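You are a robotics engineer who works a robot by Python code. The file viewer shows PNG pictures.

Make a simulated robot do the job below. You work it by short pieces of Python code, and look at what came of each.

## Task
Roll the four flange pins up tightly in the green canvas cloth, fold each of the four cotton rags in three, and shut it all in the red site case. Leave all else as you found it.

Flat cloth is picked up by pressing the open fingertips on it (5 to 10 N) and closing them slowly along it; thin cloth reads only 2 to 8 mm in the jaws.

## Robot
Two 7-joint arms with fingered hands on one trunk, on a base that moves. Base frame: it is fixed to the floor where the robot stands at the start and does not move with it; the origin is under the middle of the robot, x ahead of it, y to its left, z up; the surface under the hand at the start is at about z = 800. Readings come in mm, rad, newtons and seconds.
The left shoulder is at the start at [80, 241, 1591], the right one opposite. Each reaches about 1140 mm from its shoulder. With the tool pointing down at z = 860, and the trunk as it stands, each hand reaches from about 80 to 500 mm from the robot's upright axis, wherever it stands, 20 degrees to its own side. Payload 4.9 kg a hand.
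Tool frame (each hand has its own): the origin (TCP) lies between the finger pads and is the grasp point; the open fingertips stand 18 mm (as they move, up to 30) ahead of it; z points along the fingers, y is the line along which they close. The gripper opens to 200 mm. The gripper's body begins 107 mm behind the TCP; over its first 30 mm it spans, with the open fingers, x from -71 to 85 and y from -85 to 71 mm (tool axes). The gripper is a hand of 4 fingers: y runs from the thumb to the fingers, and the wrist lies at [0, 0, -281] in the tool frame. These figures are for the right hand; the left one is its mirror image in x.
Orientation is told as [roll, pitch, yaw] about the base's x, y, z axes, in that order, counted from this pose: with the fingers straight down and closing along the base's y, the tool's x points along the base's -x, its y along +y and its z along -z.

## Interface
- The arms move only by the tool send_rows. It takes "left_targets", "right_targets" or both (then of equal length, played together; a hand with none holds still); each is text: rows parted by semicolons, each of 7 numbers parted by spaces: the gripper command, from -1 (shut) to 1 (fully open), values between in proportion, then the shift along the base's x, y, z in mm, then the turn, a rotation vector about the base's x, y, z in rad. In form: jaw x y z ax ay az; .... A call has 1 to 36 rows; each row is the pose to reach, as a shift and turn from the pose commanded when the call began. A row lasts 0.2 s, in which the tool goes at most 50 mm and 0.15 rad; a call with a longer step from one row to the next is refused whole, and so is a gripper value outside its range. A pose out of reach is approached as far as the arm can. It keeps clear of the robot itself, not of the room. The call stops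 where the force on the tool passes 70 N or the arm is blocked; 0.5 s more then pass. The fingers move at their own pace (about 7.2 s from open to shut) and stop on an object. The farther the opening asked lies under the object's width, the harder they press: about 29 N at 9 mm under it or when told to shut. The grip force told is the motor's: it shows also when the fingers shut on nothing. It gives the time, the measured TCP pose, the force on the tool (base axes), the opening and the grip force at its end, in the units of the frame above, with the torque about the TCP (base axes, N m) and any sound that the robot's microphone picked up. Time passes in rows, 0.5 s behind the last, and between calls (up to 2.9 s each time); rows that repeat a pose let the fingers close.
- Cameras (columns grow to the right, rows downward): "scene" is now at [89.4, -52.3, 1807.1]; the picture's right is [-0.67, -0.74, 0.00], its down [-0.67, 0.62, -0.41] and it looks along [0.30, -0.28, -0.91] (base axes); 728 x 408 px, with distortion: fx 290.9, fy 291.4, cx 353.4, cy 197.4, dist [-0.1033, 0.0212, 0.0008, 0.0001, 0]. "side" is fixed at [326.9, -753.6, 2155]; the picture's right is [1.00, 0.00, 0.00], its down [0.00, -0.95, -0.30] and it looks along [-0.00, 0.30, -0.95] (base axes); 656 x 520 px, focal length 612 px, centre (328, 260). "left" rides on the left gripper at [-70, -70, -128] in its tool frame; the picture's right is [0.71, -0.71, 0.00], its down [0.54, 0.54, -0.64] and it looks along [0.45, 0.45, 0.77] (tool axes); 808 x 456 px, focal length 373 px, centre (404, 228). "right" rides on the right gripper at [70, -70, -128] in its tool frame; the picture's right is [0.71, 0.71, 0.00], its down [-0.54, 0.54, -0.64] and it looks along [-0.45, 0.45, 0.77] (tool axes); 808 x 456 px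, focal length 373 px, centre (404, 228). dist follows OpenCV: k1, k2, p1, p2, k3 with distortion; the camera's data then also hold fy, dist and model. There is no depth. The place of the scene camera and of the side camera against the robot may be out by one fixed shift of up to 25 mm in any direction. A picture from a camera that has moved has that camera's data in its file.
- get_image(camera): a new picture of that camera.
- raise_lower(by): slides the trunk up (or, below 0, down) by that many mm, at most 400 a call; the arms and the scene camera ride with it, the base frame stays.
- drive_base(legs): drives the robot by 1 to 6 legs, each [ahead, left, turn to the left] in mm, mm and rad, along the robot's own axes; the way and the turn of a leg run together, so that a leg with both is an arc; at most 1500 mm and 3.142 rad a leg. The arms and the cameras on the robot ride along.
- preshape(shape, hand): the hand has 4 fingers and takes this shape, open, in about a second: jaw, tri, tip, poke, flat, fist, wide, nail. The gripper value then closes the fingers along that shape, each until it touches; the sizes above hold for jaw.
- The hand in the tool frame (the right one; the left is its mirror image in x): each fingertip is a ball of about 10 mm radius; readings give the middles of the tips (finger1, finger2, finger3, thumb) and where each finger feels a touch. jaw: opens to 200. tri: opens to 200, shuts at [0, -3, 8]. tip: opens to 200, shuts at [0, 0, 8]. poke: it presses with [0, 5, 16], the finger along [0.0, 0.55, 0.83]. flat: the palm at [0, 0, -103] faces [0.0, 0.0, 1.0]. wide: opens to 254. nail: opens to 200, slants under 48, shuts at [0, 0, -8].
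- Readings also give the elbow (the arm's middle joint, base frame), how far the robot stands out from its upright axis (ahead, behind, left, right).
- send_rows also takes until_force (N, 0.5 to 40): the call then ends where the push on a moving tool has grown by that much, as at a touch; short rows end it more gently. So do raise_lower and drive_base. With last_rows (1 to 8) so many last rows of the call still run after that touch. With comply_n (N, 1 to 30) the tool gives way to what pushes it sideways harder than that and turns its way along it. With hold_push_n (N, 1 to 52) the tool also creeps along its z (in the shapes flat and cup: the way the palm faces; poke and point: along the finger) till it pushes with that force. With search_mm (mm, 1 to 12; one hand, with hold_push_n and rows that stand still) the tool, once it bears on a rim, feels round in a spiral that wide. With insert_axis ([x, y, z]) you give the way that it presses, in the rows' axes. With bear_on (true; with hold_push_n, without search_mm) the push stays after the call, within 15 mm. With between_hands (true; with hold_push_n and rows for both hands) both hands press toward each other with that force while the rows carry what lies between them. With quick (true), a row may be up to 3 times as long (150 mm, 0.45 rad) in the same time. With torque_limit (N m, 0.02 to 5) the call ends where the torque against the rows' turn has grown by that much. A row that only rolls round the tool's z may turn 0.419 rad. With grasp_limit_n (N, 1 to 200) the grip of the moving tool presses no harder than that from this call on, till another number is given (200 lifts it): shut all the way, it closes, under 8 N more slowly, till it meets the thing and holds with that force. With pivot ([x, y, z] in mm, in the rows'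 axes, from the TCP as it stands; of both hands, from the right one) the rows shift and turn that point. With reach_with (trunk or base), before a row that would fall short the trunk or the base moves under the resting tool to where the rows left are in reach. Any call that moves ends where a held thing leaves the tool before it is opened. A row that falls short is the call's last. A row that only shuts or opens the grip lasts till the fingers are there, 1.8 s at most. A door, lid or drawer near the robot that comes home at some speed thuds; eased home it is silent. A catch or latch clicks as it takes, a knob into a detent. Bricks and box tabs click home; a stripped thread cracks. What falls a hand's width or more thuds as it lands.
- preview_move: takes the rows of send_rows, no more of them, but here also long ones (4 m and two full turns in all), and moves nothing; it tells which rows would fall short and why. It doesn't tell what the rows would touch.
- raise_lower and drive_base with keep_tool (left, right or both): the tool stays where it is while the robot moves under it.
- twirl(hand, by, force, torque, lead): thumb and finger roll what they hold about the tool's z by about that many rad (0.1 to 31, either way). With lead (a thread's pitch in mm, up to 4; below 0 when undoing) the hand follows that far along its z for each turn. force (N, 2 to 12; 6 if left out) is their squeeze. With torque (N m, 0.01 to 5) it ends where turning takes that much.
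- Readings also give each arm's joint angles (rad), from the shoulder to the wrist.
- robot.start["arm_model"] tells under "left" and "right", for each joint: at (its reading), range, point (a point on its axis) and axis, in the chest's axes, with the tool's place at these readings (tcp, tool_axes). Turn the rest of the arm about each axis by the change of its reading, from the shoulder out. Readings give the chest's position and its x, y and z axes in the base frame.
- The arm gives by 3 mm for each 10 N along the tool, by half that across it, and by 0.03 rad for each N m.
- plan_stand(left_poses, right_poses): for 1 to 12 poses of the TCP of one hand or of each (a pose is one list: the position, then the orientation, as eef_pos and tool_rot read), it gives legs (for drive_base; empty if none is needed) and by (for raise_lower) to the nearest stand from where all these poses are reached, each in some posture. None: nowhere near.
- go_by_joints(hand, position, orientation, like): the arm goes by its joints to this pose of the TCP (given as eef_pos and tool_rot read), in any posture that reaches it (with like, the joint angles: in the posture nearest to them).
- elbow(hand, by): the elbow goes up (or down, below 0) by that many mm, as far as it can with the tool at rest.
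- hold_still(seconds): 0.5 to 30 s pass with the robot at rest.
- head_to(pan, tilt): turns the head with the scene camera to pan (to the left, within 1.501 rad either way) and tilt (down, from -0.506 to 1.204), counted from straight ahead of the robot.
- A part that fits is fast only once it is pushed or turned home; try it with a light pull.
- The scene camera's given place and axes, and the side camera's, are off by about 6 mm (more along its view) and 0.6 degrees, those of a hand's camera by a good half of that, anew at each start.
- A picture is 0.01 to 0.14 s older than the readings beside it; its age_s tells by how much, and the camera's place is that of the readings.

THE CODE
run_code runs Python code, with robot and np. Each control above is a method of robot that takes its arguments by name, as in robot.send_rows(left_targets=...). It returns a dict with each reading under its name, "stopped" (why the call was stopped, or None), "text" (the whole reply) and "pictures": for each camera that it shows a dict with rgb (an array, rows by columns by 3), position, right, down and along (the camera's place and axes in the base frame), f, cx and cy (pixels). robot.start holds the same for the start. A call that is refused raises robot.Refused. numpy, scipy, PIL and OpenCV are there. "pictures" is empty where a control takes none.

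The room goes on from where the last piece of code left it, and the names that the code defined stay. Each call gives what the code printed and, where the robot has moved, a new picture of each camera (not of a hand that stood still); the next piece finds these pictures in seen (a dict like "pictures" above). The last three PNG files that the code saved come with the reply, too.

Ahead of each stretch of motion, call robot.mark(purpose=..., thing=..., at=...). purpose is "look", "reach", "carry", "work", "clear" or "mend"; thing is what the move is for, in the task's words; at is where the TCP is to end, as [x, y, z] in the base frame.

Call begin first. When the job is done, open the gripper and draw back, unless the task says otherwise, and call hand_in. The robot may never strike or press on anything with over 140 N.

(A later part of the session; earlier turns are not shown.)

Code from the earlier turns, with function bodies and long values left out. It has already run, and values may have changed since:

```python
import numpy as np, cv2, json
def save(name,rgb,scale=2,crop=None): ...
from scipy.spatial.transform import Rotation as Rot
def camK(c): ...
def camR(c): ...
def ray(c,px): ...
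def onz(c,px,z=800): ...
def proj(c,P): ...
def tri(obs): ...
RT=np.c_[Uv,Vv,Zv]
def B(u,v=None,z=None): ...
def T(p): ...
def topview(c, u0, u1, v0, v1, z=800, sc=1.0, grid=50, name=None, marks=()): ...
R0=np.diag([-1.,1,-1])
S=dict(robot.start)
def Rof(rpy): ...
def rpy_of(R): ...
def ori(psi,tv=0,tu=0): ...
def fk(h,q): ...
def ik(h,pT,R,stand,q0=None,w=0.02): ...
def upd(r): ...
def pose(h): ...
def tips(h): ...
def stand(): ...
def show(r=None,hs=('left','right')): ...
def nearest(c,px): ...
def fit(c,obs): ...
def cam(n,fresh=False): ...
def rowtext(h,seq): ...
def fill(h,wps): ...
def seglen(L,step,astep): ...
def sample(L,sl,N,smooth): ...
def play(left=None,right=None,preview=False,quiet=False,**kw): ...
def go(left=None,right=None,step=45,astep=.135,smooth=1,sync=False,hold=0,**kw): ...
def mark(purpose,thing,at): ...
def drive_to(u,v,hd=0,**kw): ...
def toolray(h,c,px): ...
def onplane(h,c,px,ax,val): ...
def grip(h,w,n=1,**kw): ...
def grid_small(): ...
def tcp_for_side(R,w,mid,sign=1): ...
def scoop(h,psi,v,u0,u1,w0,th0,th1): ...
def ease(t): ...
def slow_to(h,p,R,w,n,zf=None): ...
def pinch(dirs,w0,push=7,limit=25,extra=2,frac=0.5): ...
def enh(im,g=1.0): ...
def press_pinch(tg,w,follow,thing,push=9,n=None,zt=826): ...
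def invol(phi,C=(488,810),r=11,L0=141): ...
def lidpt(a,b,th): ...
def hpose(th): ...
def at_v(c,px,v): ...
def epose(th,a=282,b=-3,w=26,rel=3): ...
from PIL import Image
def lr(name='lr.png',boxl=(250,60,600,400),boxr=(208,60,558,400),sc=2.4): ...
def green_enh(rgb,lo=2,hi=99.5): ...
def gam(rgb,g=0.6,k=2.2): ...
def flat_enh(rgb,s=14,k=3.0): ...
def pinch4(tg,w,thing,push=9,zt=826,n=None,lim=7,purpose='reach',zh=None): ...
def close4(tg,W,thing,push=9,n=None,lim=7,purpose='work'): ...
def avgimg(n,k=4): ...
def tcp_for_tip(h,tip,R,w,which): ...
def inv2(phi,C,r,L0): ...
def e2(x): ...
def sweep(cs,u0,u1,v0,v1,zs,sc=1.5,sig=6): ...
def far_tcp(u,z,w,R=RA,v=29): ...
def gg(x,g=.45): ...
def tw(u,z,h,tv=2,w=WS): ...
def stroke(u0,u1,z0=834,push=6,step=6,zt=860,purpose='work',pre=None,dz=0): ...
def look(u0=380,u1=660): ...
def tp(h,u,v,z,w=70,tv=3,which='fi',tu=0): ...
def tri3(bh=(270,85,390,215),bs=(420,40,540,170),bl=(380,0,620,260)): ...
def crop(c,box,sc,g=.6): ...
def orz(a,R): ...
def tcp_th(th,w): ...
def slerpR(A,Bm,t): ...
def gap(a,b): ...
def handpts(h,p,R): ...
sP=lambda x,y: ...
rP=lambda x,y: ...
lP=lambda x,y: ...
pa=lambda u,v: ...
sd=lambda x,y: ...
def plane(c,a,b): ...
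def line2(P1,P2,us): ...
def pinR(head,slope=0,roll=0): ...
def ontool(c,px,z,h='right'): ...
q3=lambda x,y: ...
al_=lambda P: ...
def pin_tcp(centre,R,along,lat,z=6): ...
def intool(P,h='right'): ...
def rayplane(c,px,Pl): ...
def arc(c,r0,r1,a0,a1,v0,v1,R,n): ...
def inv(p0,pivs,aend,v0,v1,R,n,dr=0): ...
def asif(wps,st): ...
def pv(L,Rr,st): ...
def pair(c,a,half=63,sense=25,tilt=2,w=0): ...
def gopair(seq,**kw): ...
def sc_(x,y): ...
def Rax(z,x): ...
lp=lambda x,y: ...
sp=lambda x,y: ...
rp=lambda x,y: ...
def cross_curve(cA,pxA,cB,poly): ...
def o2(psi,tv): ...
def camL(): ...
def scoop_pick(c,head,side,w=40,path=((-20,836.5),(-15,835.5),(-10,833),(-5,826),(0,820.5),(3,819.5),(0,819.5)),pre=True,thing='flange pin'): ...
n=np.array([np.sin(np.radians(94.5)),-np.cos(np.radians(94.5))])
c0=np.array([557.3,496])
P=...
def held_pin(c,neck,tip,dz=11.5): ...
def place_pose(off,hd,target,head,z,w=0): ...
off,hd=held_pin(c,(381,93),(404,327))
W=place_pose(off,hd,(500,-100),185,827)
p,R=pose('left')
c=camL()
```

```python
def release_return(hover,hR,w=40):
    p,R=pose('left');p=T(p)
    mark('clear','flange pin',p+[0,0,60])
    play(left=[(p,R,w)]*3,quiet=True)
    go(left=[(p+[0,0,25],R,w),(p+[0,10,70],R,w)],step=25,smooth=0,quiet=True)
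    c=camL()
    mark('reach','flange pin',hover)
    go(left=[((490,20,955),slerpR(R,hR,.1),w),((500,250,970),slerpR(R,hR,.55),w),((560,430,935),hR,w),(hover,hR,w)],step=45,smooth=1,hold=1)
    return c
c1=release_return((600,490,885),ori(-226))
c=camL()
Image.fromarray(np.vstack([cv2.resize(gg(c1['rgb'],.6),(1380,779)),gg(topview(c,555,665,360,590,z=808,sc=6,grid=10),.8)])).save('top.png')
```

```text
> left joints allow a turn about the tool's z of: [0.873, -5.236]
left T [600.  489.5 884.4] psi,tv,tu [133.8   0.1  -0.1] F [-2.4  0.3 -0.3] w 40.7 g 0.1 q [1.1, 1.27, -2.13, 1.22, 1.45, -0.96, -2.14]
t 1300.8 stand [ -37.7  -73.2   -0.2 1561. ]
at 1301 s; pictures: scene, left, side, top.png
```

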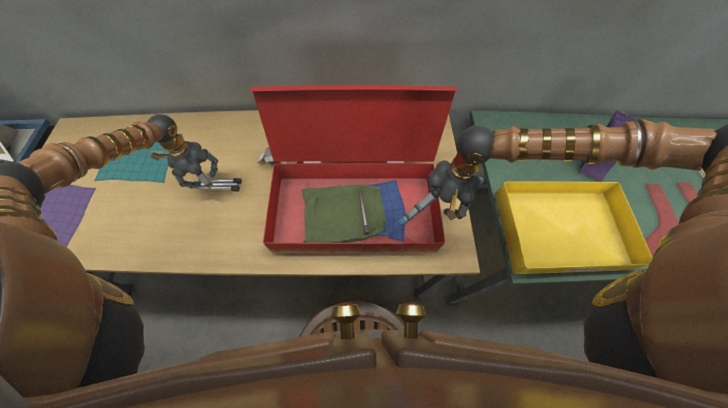

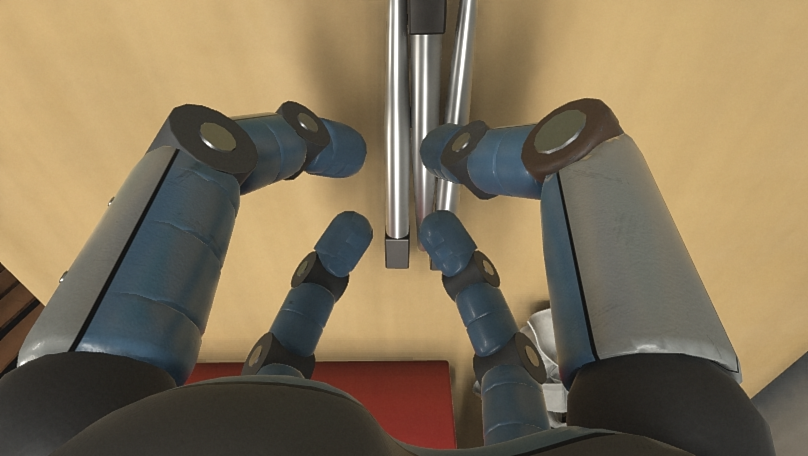

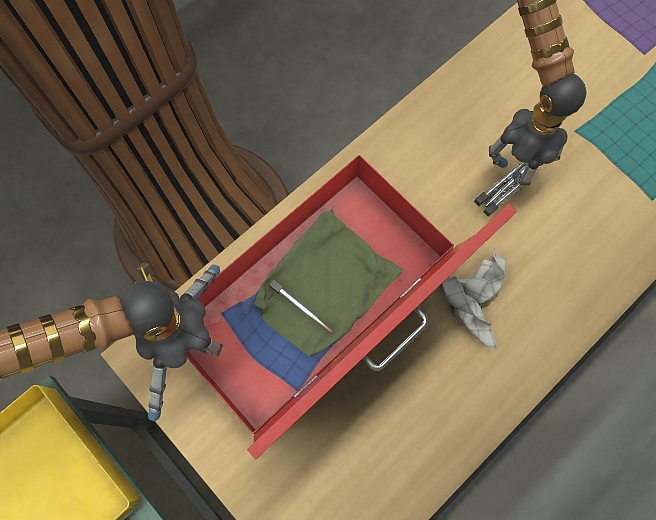

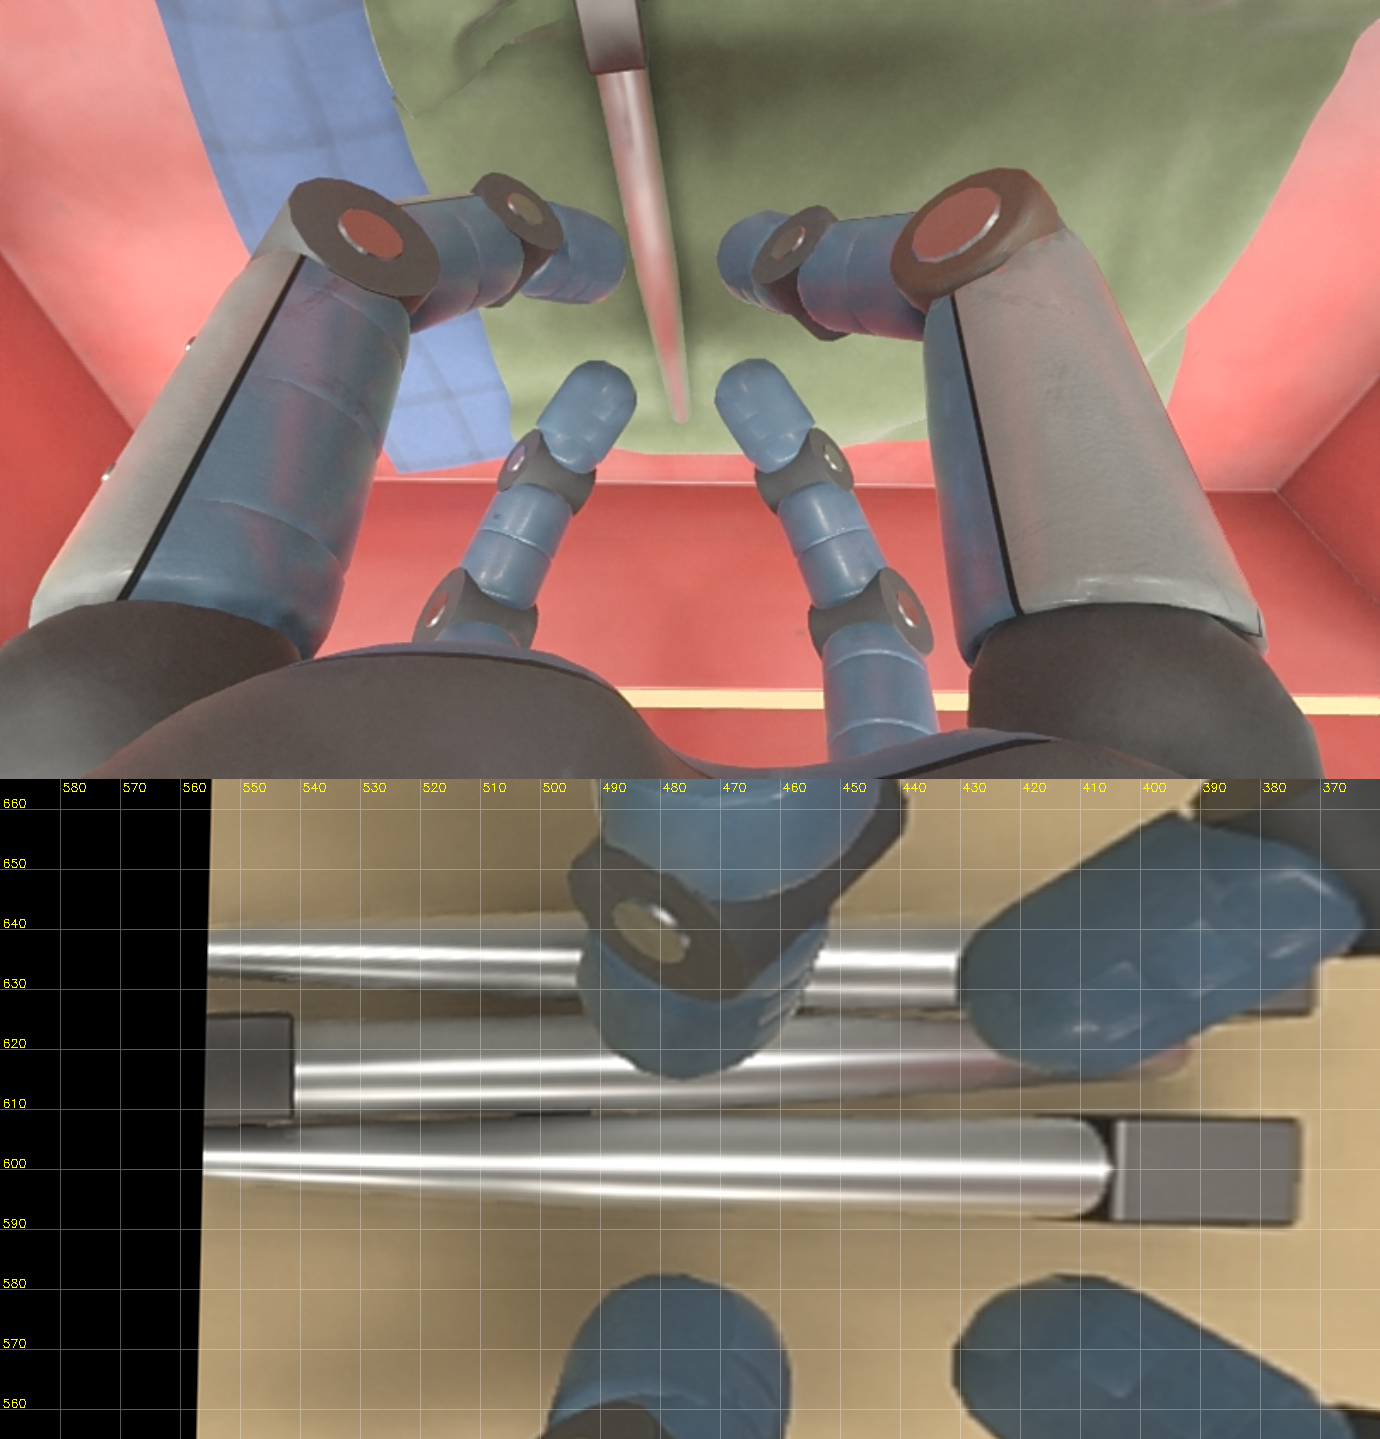

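```python
def scoop2(c,head,side,g,zg=830.7,push=26):
    "g: distance from the pin's axis to the groove"
    R=ori(-225+head-90);n=np.array([np.sin(np.radians(head)),-np.cos(np.radians(head))])*side;d0=g-21.2
    path=[(d0,zg+3),(d0,zg),(d0-push*.25,zg-.3),(d0-push*.5,zg-.5),(d0-push*.75,zg-.5),(d0-push,zg-.5),(d0-push,zg-.5),(-push-6,826.5),(-push-1,821.5),(-push,820),(-push,820)]
    P=[(np.r_[np.array(c)+n*d,z],R,40) for d,z in path]
    mark('reach','flange pin',P[-1][0])
    go(left=[(P[0][0]+[0,0,16],R,40),P[0]],step=16,quiet=True)
    play(left=P[1:]);print(tips('left'))
    c=camL();Image.fromarray(crop(c,(200,0,600,340),3,.8)).save('top.png')
scoop2((601,461),89,1,8.5)
```

```text
> left_touch: [[-28.1, 1.0, 19.7], -, [26.9, -0.2, 19.3], -]
  > left joints allow a turn about the tool's z of: [0.873, -5.411]
left T [574.9 459.5 819.5] psi,tv,tu [134.3  -0.2  -0. ] F [-3.1  1.2  2.2] w 40.7 g 0.1 q [1.09, 1.18, -2.18, 1.19, 1.37, -0.88, -2.08]
t 1304.7 stand [ -37.7  -73.2   -0.2 1560.6]
[[554.2 481.3 811.3]
 [553.5 438.4 811.2]
 [595.9 439.  810.7]
 [596.7 480.9 811.6]]
at 1305 s; pictures: scene, left, side, top.png
```

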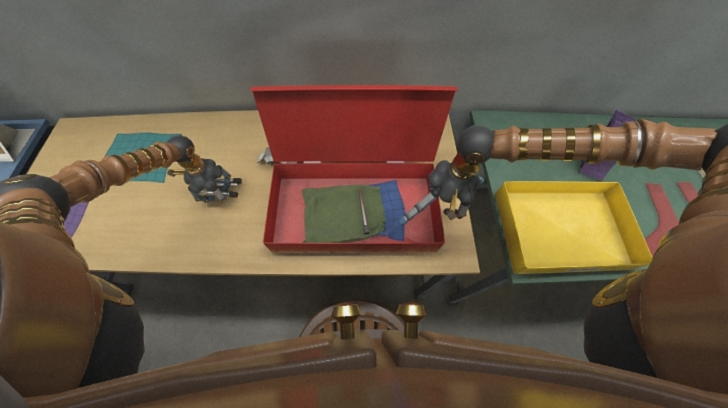

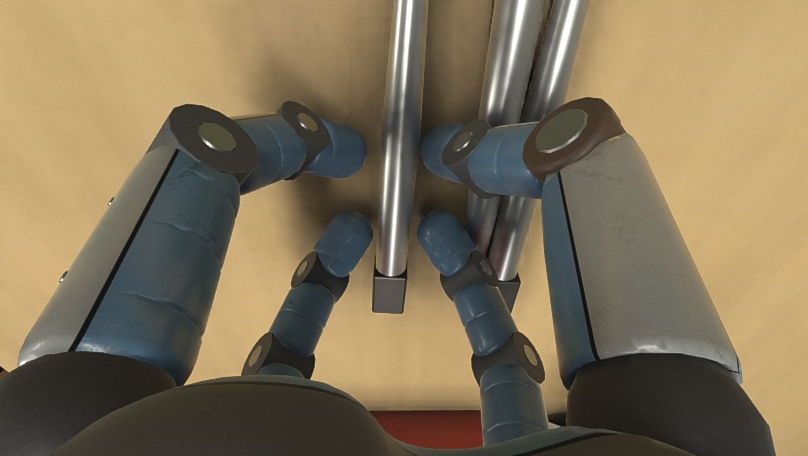

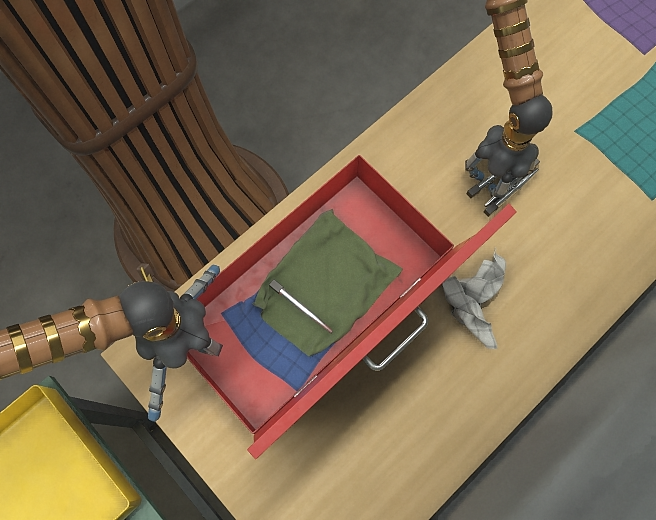

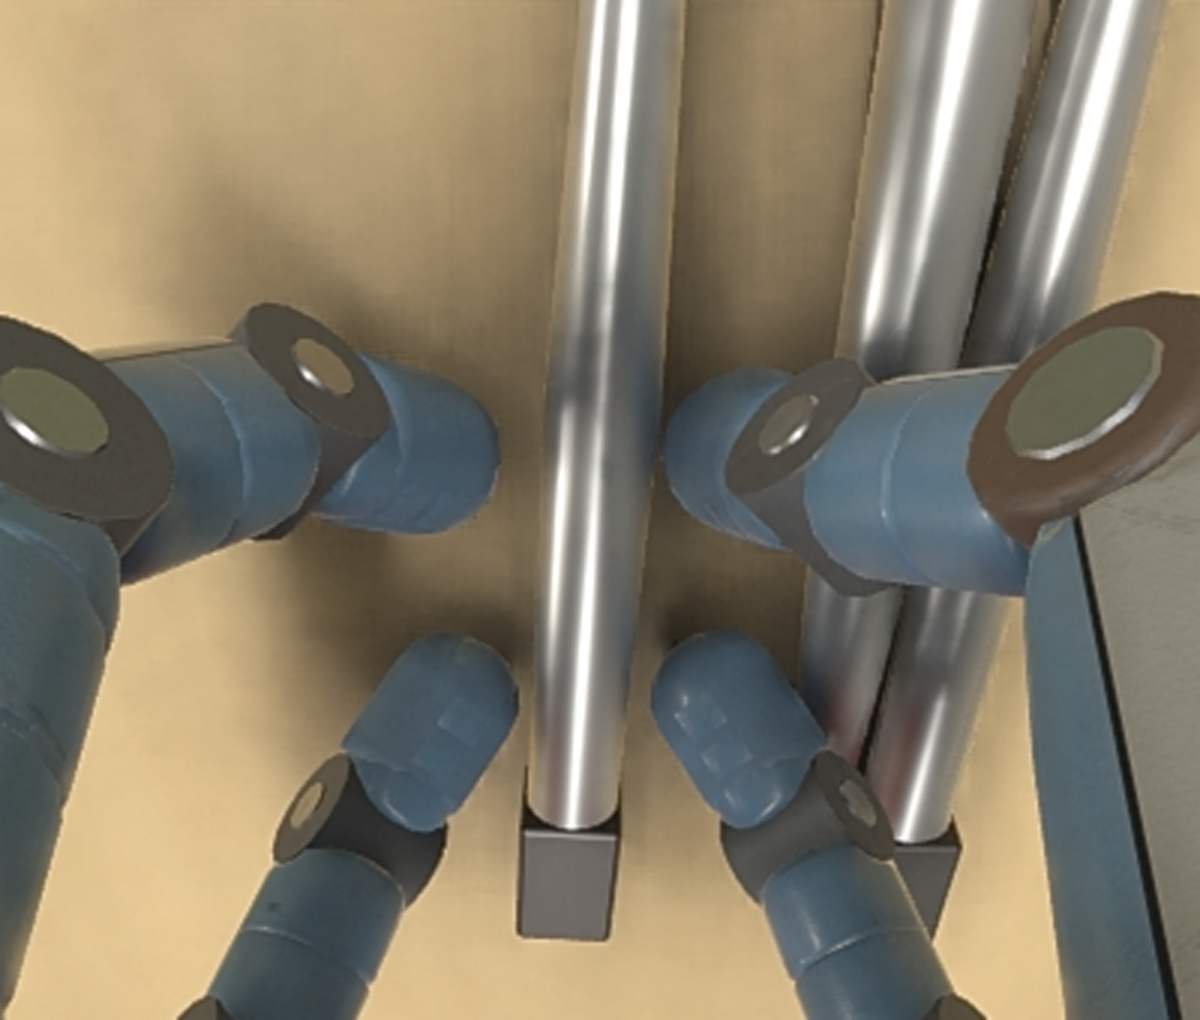

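```python
def close_lift():
    p,R=pose('left');p=T(p);mark('work','flange pin',p)
    r=play(left=[(p,R,0)]*6,grasp_limit_n=18,hold_push_n=5,quiet=True)
    p=T(pose('left')[0]);mark('carry','flange pin',p+[-8,-15,60])
    r=go(left=[(p+[0,0,12],R,0),(p+[-8,-15,60],R,0)],step=14,hold=2)
    print(tips('left'))
    c=camL();Image.fromarray(gg(c['rgb'],.8)).save('top.png');return c
c=close_lift()
```

```text
> left_mean force: [-2.05, 0.43, -3.33]
  > left_touch: [[-11.2, -1.1, 7.4], [2.3, 11.9, 6.4], [10.6, 0.8, 8.2], [-5.1, -16.6, 6.7]]
  > right_mean force: [0.86, 1.84, 0.0]
  > left joints allow a turn about the tool's z of: [1.047, -5.585]
left T [567.2 445.8 876.8] psi,tv,tu [134.4  -0.1   0.1] F [-1.7 -1.3 -3.4] w 27.9 g 17.2 q [1.14, 1.28, -2.18, 1.39, 1.34, -0.94, -1.96]
t 1309.3 stand [ -37.7  -73.2   -0.2 1560.6]
[[554.8 454.9 870.5]
 [552.7 436.5 872.1]
 [581.2 437.1 871.1]
 [581.1 459.7 872.1]]
at 1309 s; pictures: scene, left, side, top.png
```

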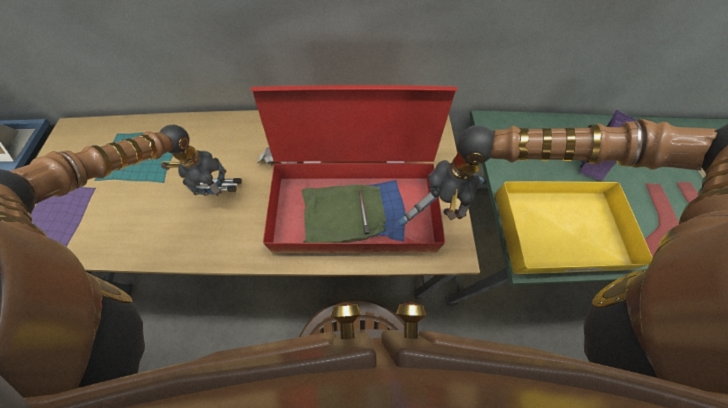

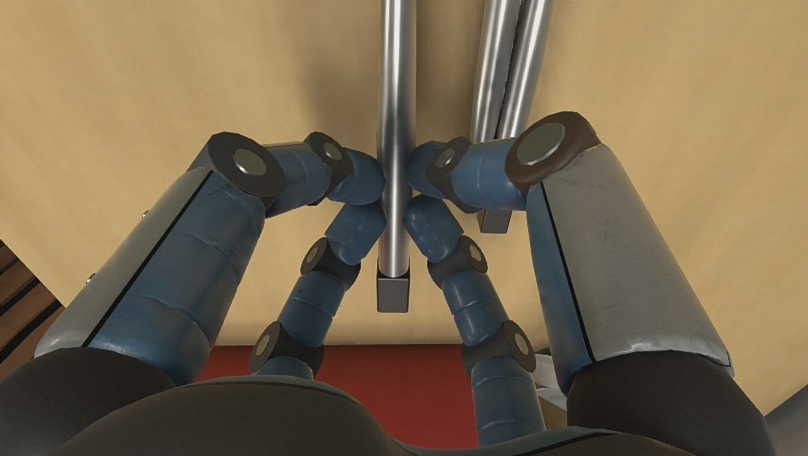

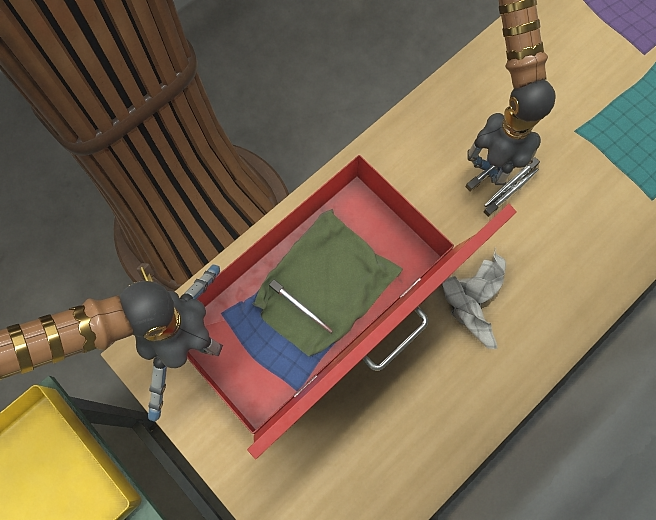

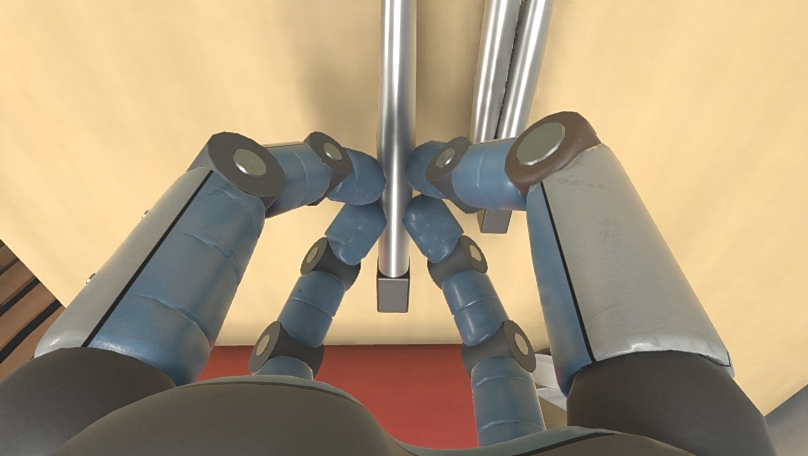

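```python
a=T(onz(c1,(362,42),823.5));b=T(onz(c1,(399,246),811));d=(a-b)[:2];d/=np.linalg.norm(d)
P1mid=(a[:2]+29*d+b[:2])/2;P1hd=np.degrees(np.arctan2(d[1],d[0]))%360;print(P1mid,P1hd)
def held_pin2(c,end,shaft,dz=11):
    p=T(pose('left')[0]);a=T(onz(c,end,p[2]-dz+9));b=T(onz(c,shaft,p[2]-dz));d=(a-b)[:2];d/=np.linalg.norm(d)
    mid=a[:2]-d*91;print('mid',mid,'head',np.degrees(np.arctan2(d[1],d[0])));return mid-p[:2],np.degrees(np.arctan2(d[1],d[0]))
off,hd=held_pin2(c,(393,312),(398,5))
def carry_place(W):
    mark('carry','flange pin',W[0]);p,R=pose('left')
    go(left=[((520,420,945),slerpR(R,W[1],.12),0),((490,250,975),slerpR(R,W[1],.55),0),((495,30,950),W[1],0),(W[0]+[0,8,70],W[1],0),(W[0]+[0,0,24],W[1],0)],step=42,smooth=2,quiet=True)
    go(left=[W],step=9,hold=1)
    c=camL();Image.fromarray(gg(c['rgb'],.6)).save('top.png');return c
W=place_pose(off,hd,(497,P1mid[1]+32),5.5,828.5);print(W[0])
c=carry_place(W)
```

```text
[498.  -98.3] 188.73212654961355
mid [567.5 463.4] head -91.37841321044347
[514.6 -64.5 828.5]
  > left_touch: [[-10.9, -1.0, 8.5], [3.0, 12.3, 6.7], [11.5, 1.1, 8.2], [-4.9, -16.6, 7.4]]
  > left joints allow a turn about the tool's z of: [3.84, -2.967]
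left T [514.4 -62.  829. ] psi,tv,tu [-128.6   -0.2    0. ] F [-2.3 -0.6 -2.2] w 27.5 g 18.1 q [0.54, 0.77, -1.81, 1.49, 0.76, -1.34, 0.48]
t 1316.6 stand [ -37.7  -73.2   -0.2 1560.8]
at 1317 s; pictures: scene, left, side, top.png
```

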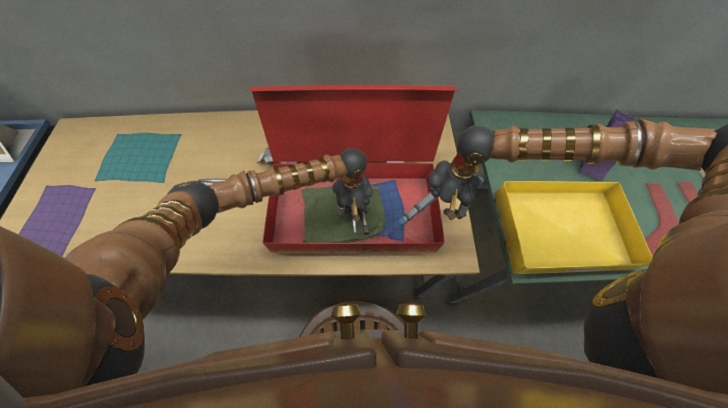

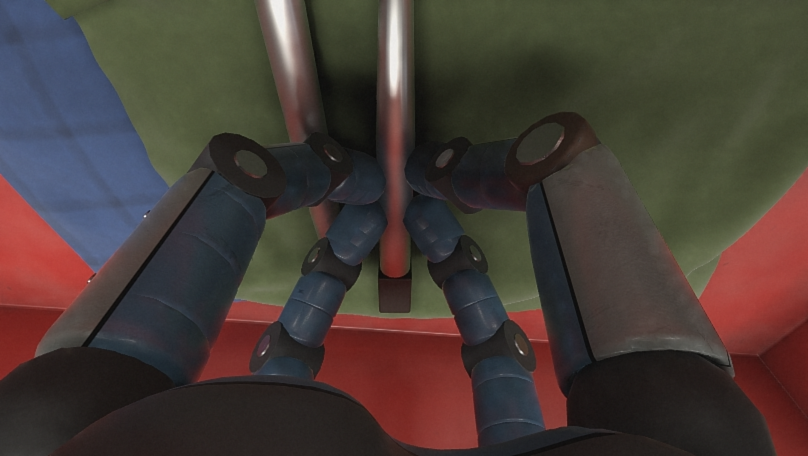

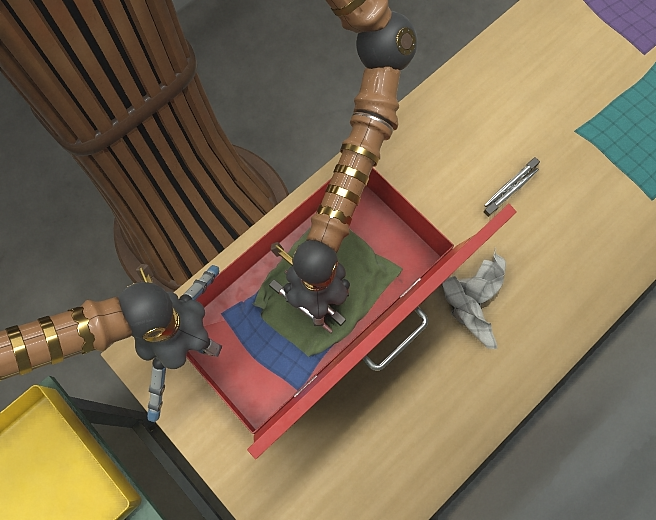

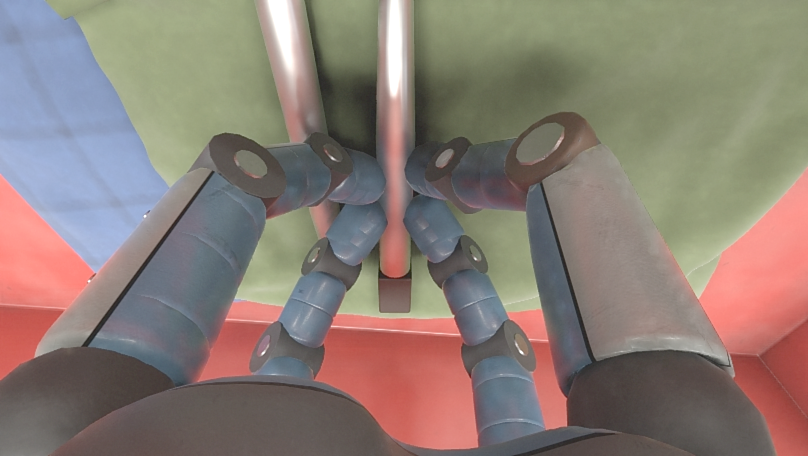

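```python
def release_return(hover,hR,w=40,w0=34):
    p,R=pose('left');p=T(p)
    mark('clear','flange pin',p+[0,0,60])
    play(left=[(p,R,w0)]*3,quiet=True)
    go(left=[(p+[0,0,25],R,w0),(p+[-20,4,80],R,w)],step=25,smooth=0,quiet=True)
    c=camL()
    mark('reach','flange pin',hover)
    go(left=[((490,30,960),slerpR(R,hR,.1),w),((500,250,970),slerpR(R,hR,.55),w),((560,430,935),hR,w),(hover,hR,w)],step=45,smooth=1,hold=1)
    return c
c1=release_return((612,505,880),ori(-226))
c=camL()
Image.fromarray(np.vstack([cv2.resize(gg(c1['rgb'],.6),(1380,779)),gg(topview(c,555,665,360,590,z=808,sc=6,grid=10),.8)])).save('top.png')
```

```text
> left joints allow a turn about the tool's z of: [0.698, -5.236]
left T [612.2 505.3 879.6] psi,tv,tu [134.3  -0.1   0.1] F [-0.5  0.5 -0.6] w 39.7 g 0.1 q [1.08, 1.25, -2.09, 1.13, 1.46, -0.96, -2.2]
t 1323.8 stand [ -37.7  -73.2   -0.2 1560.6]
at 1324 s; pictures: scene, left, side, top.png
```

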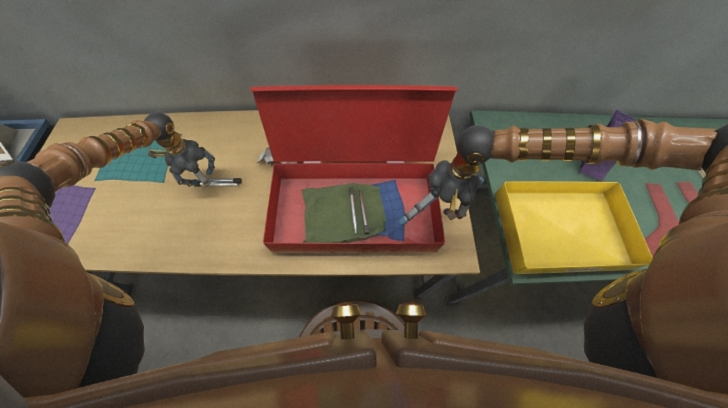

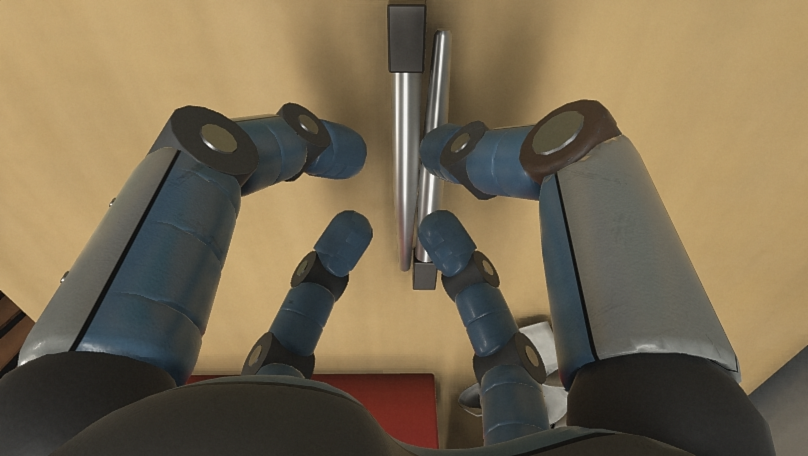

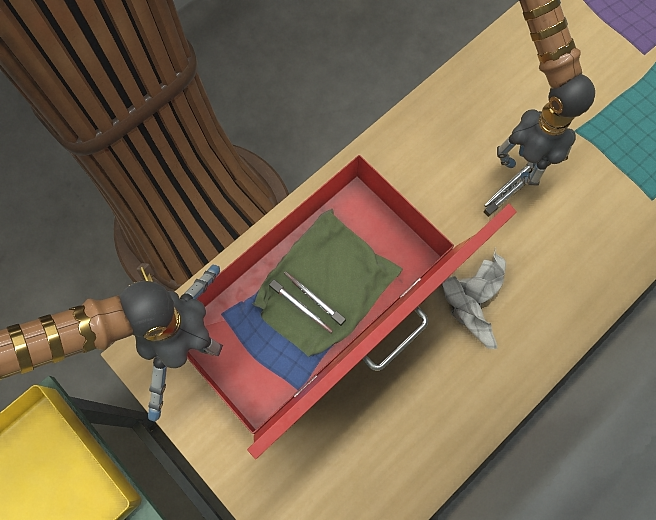

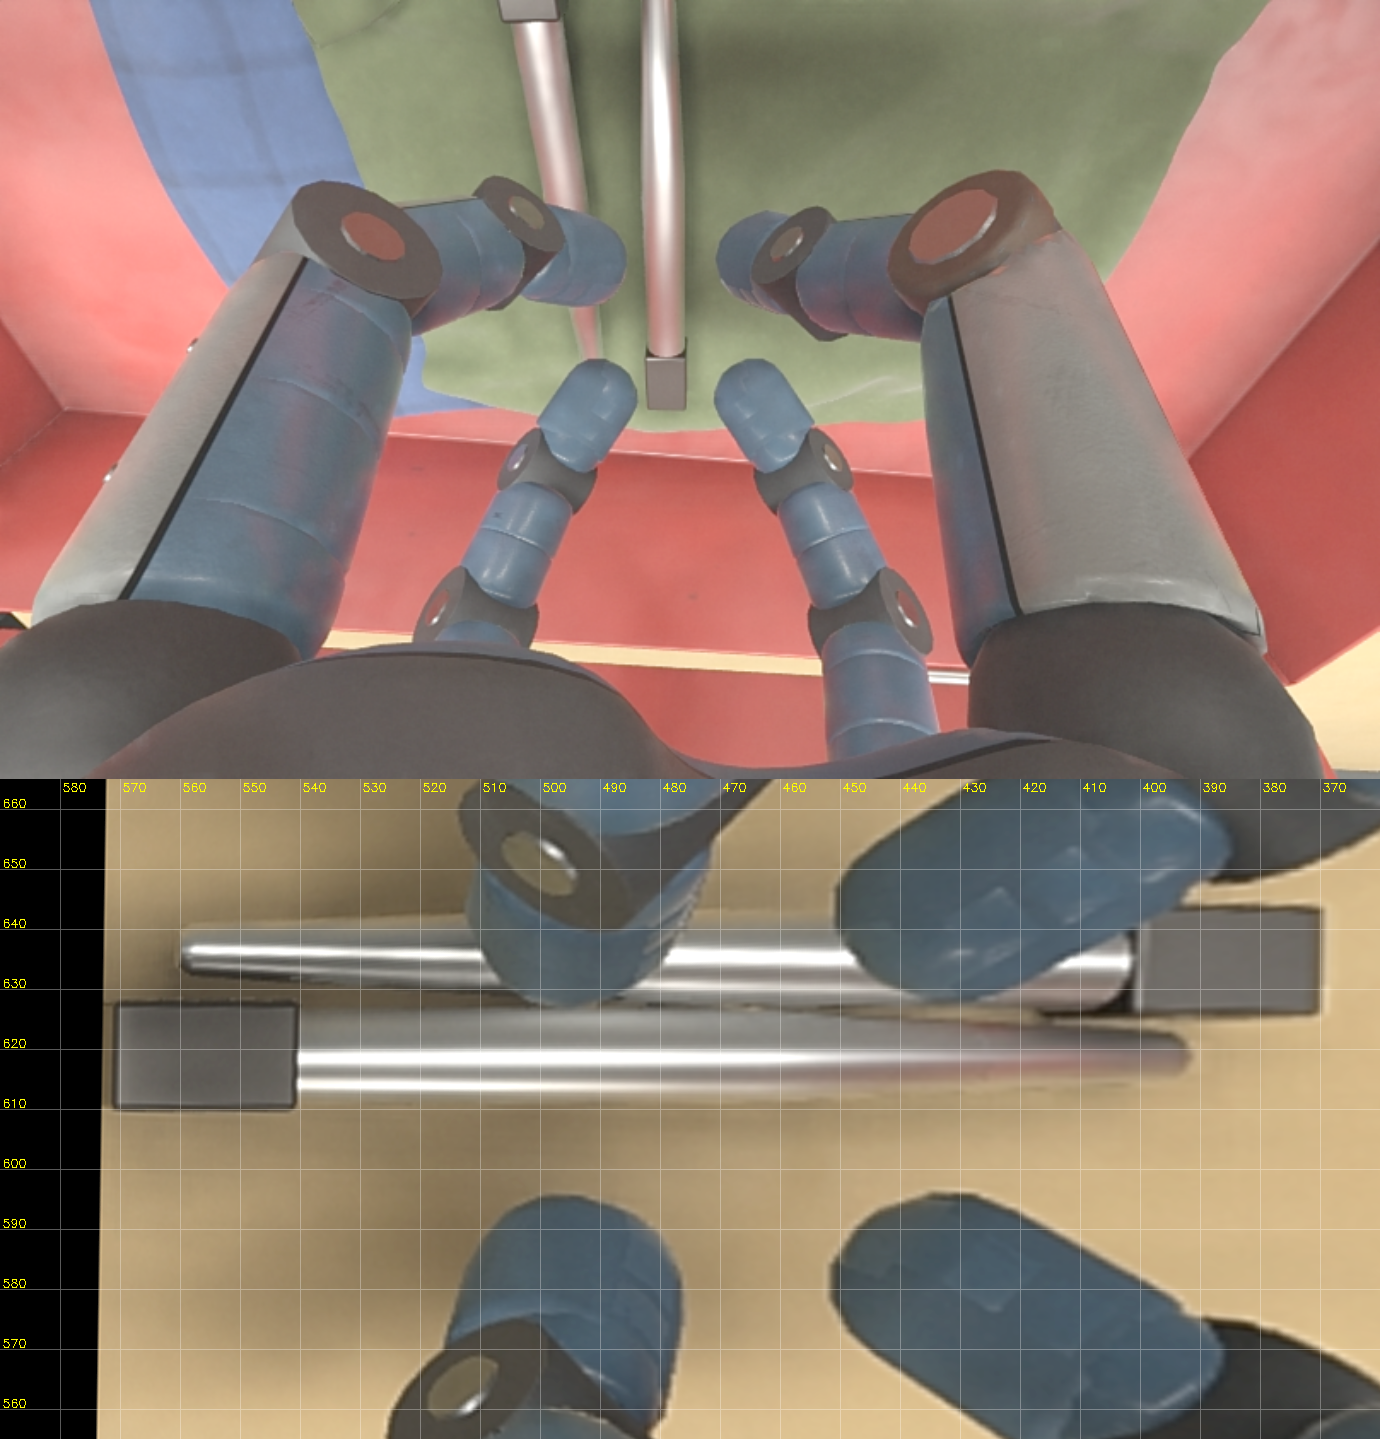

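```python
scoop2((619,497),90,1,8,zg=830.7)
```

```text
> left joints allow a turn about the tool's z of: [0.698, -5.411]
left T [592.5 497.  820.4] psi,tv,tu [134.8   0.   -0. ] F [-1.9 -0.3  0.6] w 39.9 g 0.0 q [1.06, 1.16, -2.13, 1.04, 1.44, -0.9, -2.22]
t 1327.6 stand [ -37.7  -73.2   -0.2 1560.7]
[[572.2 517.4 812.3]
 [570.7 476.6 812.1]
 [613.8 475.2 812.2]
 [612.7 517.2 813. ]]
at 1328 s; pictures: scene, left, side, top.png
```

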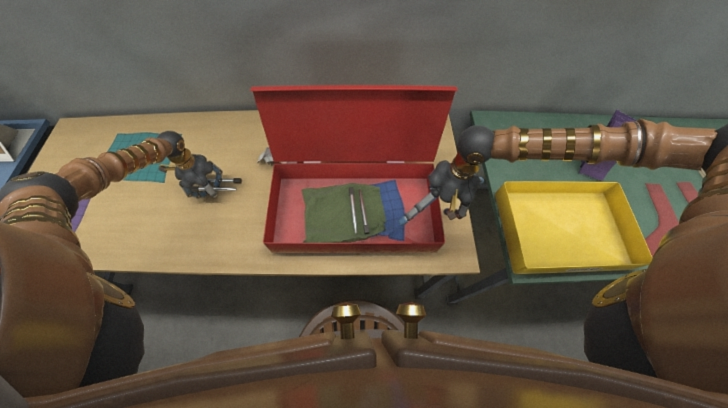

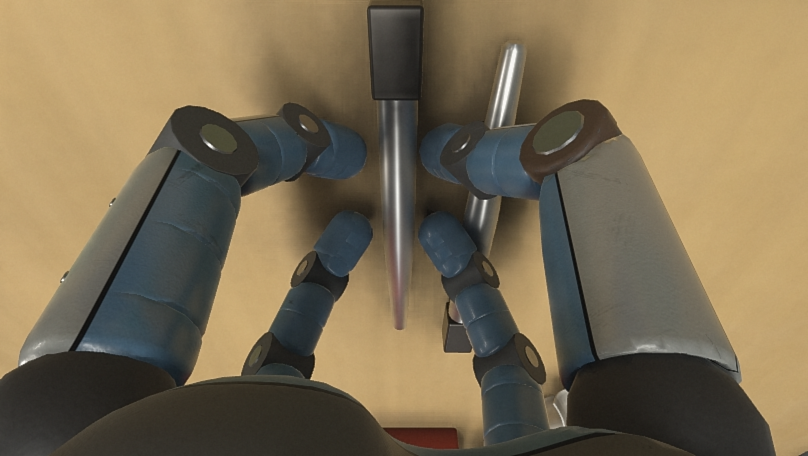

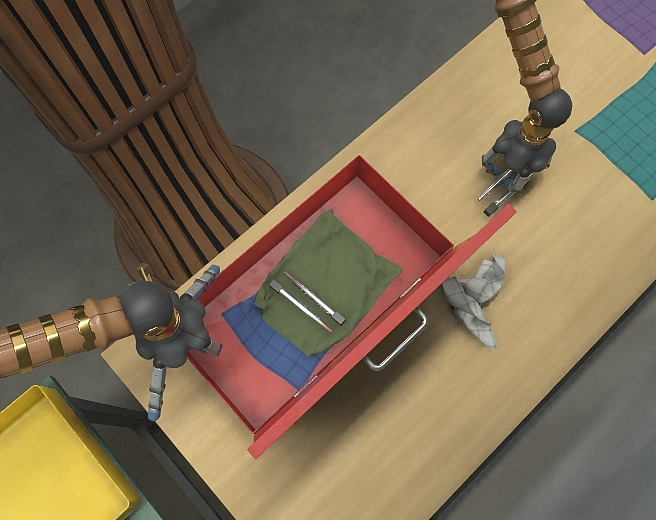

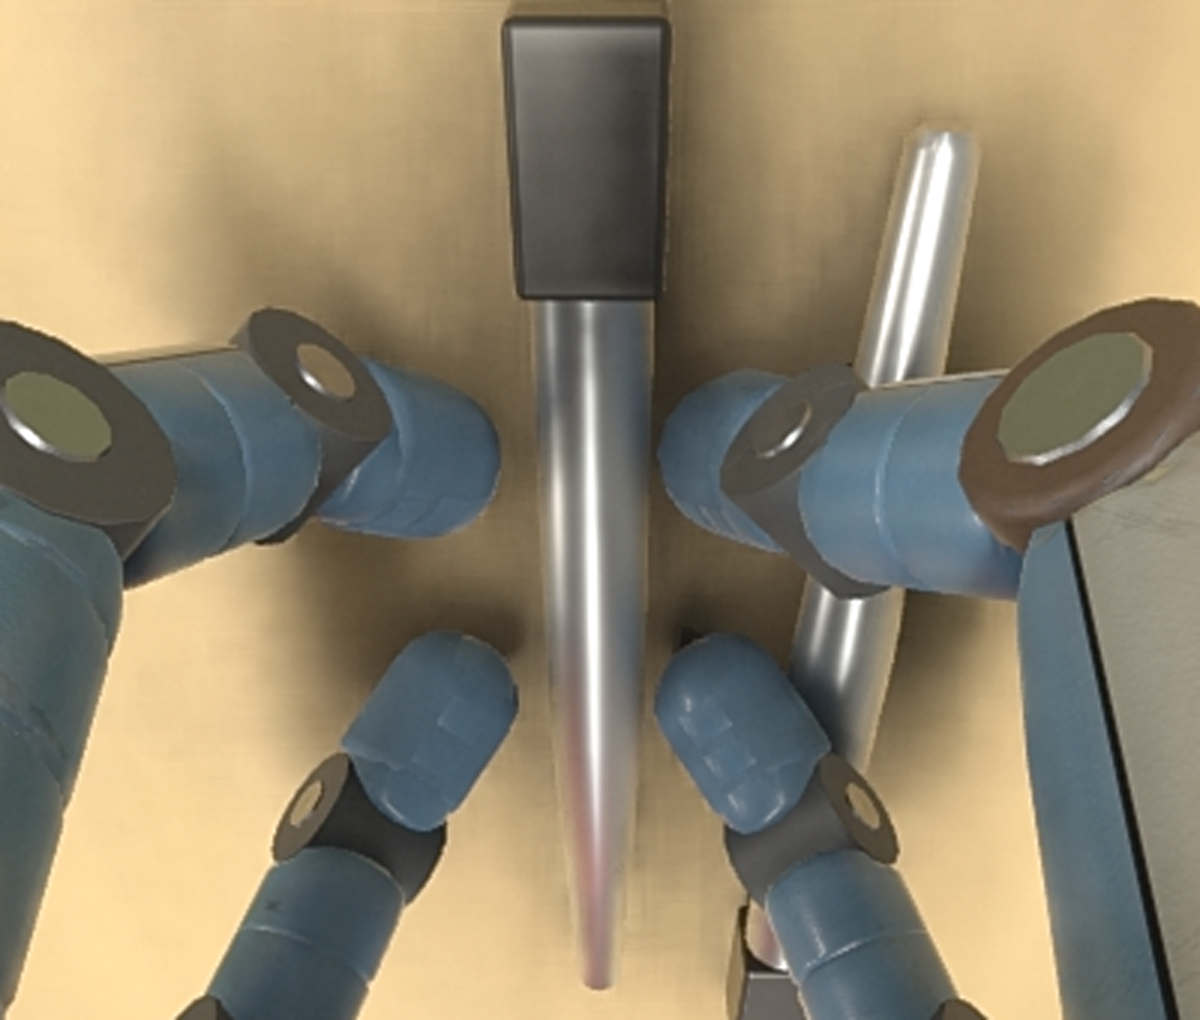

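```python
play(left=[(T(pose('left')[0])+[0.5,0,-1.5],pose('left')[1],40)],quiet=True)
c=close_lift()
k=1/1.708
for nm,px,z in [('P1 neck',(532*k,22*k),823.5),('P1 shaft',(590*k,330*k),812),('P2 head end',(666*k,410*k),823.5),('P2 shaft',(659*k,5*k),813)]: print(nm,T(onz(c1,px,z)))
```

```text
> left_mean force: [-0.28, 1.1, -3.81]
  > left_touch: [[-13.4, -1.2, 6.7], [2.2, 13.6, 7.7], [10.6, 3.2, 6.9], [-3.8, -13.9, 8.4]]
  > right_mean force: [-0.28, 0.28, -1.7]
  > left joints allow a turn about the tool's z of: [0.873, -5.585]
left T [585.3 482.2 876.8] psi,tv,tu [134.8   0.   -0. ] F [-0.9  0.5 -4. ] w 25.2 g 17.8 q [1.13, 1.27, -2.14, 1.26, 1.41, -0.95, -2.08]
t 1333.0 stand [ -37.7  -73.2   -0.2 1560.7]
[[571.2 491.9 871.5]
 [571.9 471.7 871.3]
 [597.9 474.  872.4]
 [598.  494.8 870.8]]
P1 neck [ 437.7 -106.9  823.5]
P1 shaft [555.  -87.8 812. ]
P2 head end [587.2 -51.5 823.5]
P2 shaft [431.  -70.1 813. ]
at 1333 s; pictures: scene, left, side, top.png
```

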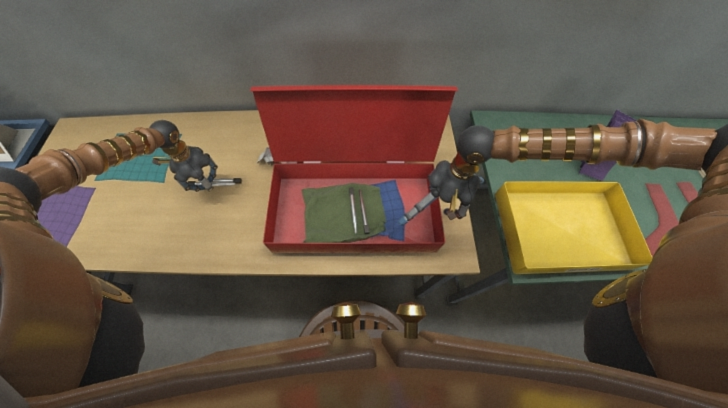

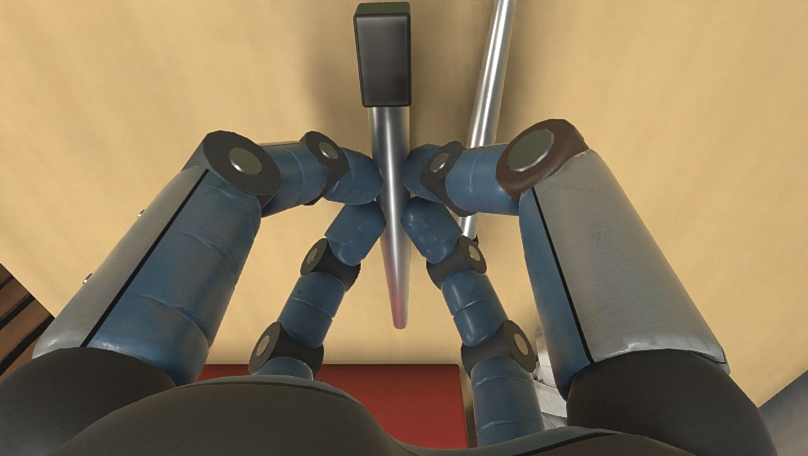

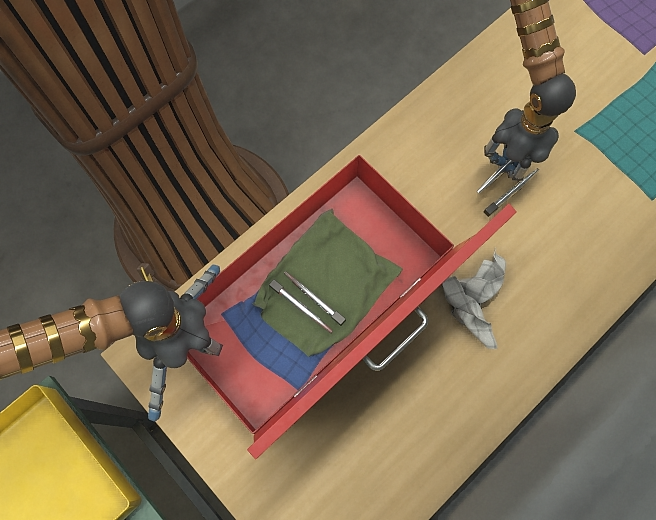

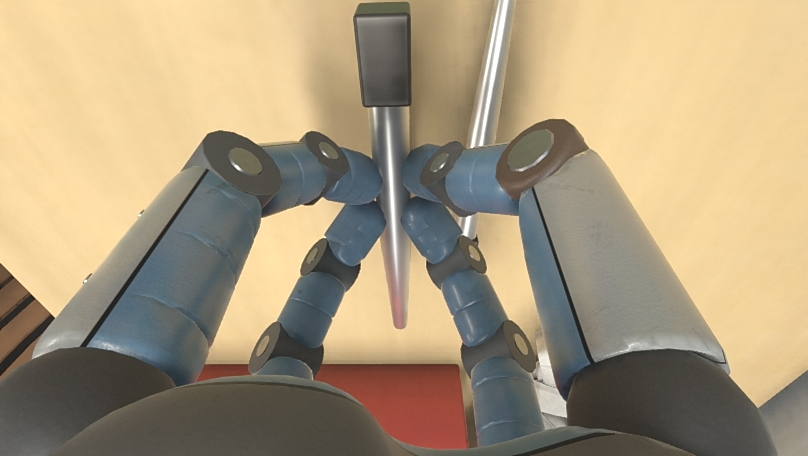

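```python
off,hd=held_pin(c,(385,106),(400,328))
W=place_pose(off,hd,(498,-78.5),187.5,840);print(W[0])
c=carry_place(W)
```

```text
len 176.48332062418672 mid [584.4 468.2] head 92.50337135682852
[484.  -78.8 840. ]
  > left_touch: [[-12.2, -1.6, 6.3], [3.1, 13.3, 7.5], [11.8, 1.9, 6.8], [-3.4, -13.6, 7.9]]
  > left joints allow a turn about the tool's z of: [4.014, -2.967]
left T [483.8 -78.6 840.8] psi,tv,tu [-129.8   -0.1    0.4] F [-1.6  0.7 -1.9] w 24.6 g 17.5 q [0.54, 0.76, -1.84, 1.57, 0.74, -1.39, 0.53]
t 1340.3 stand [ -37.7  -73.2   -0.2 1560.3]
at 1340 s; pictures: scene, left, side, top.png
```

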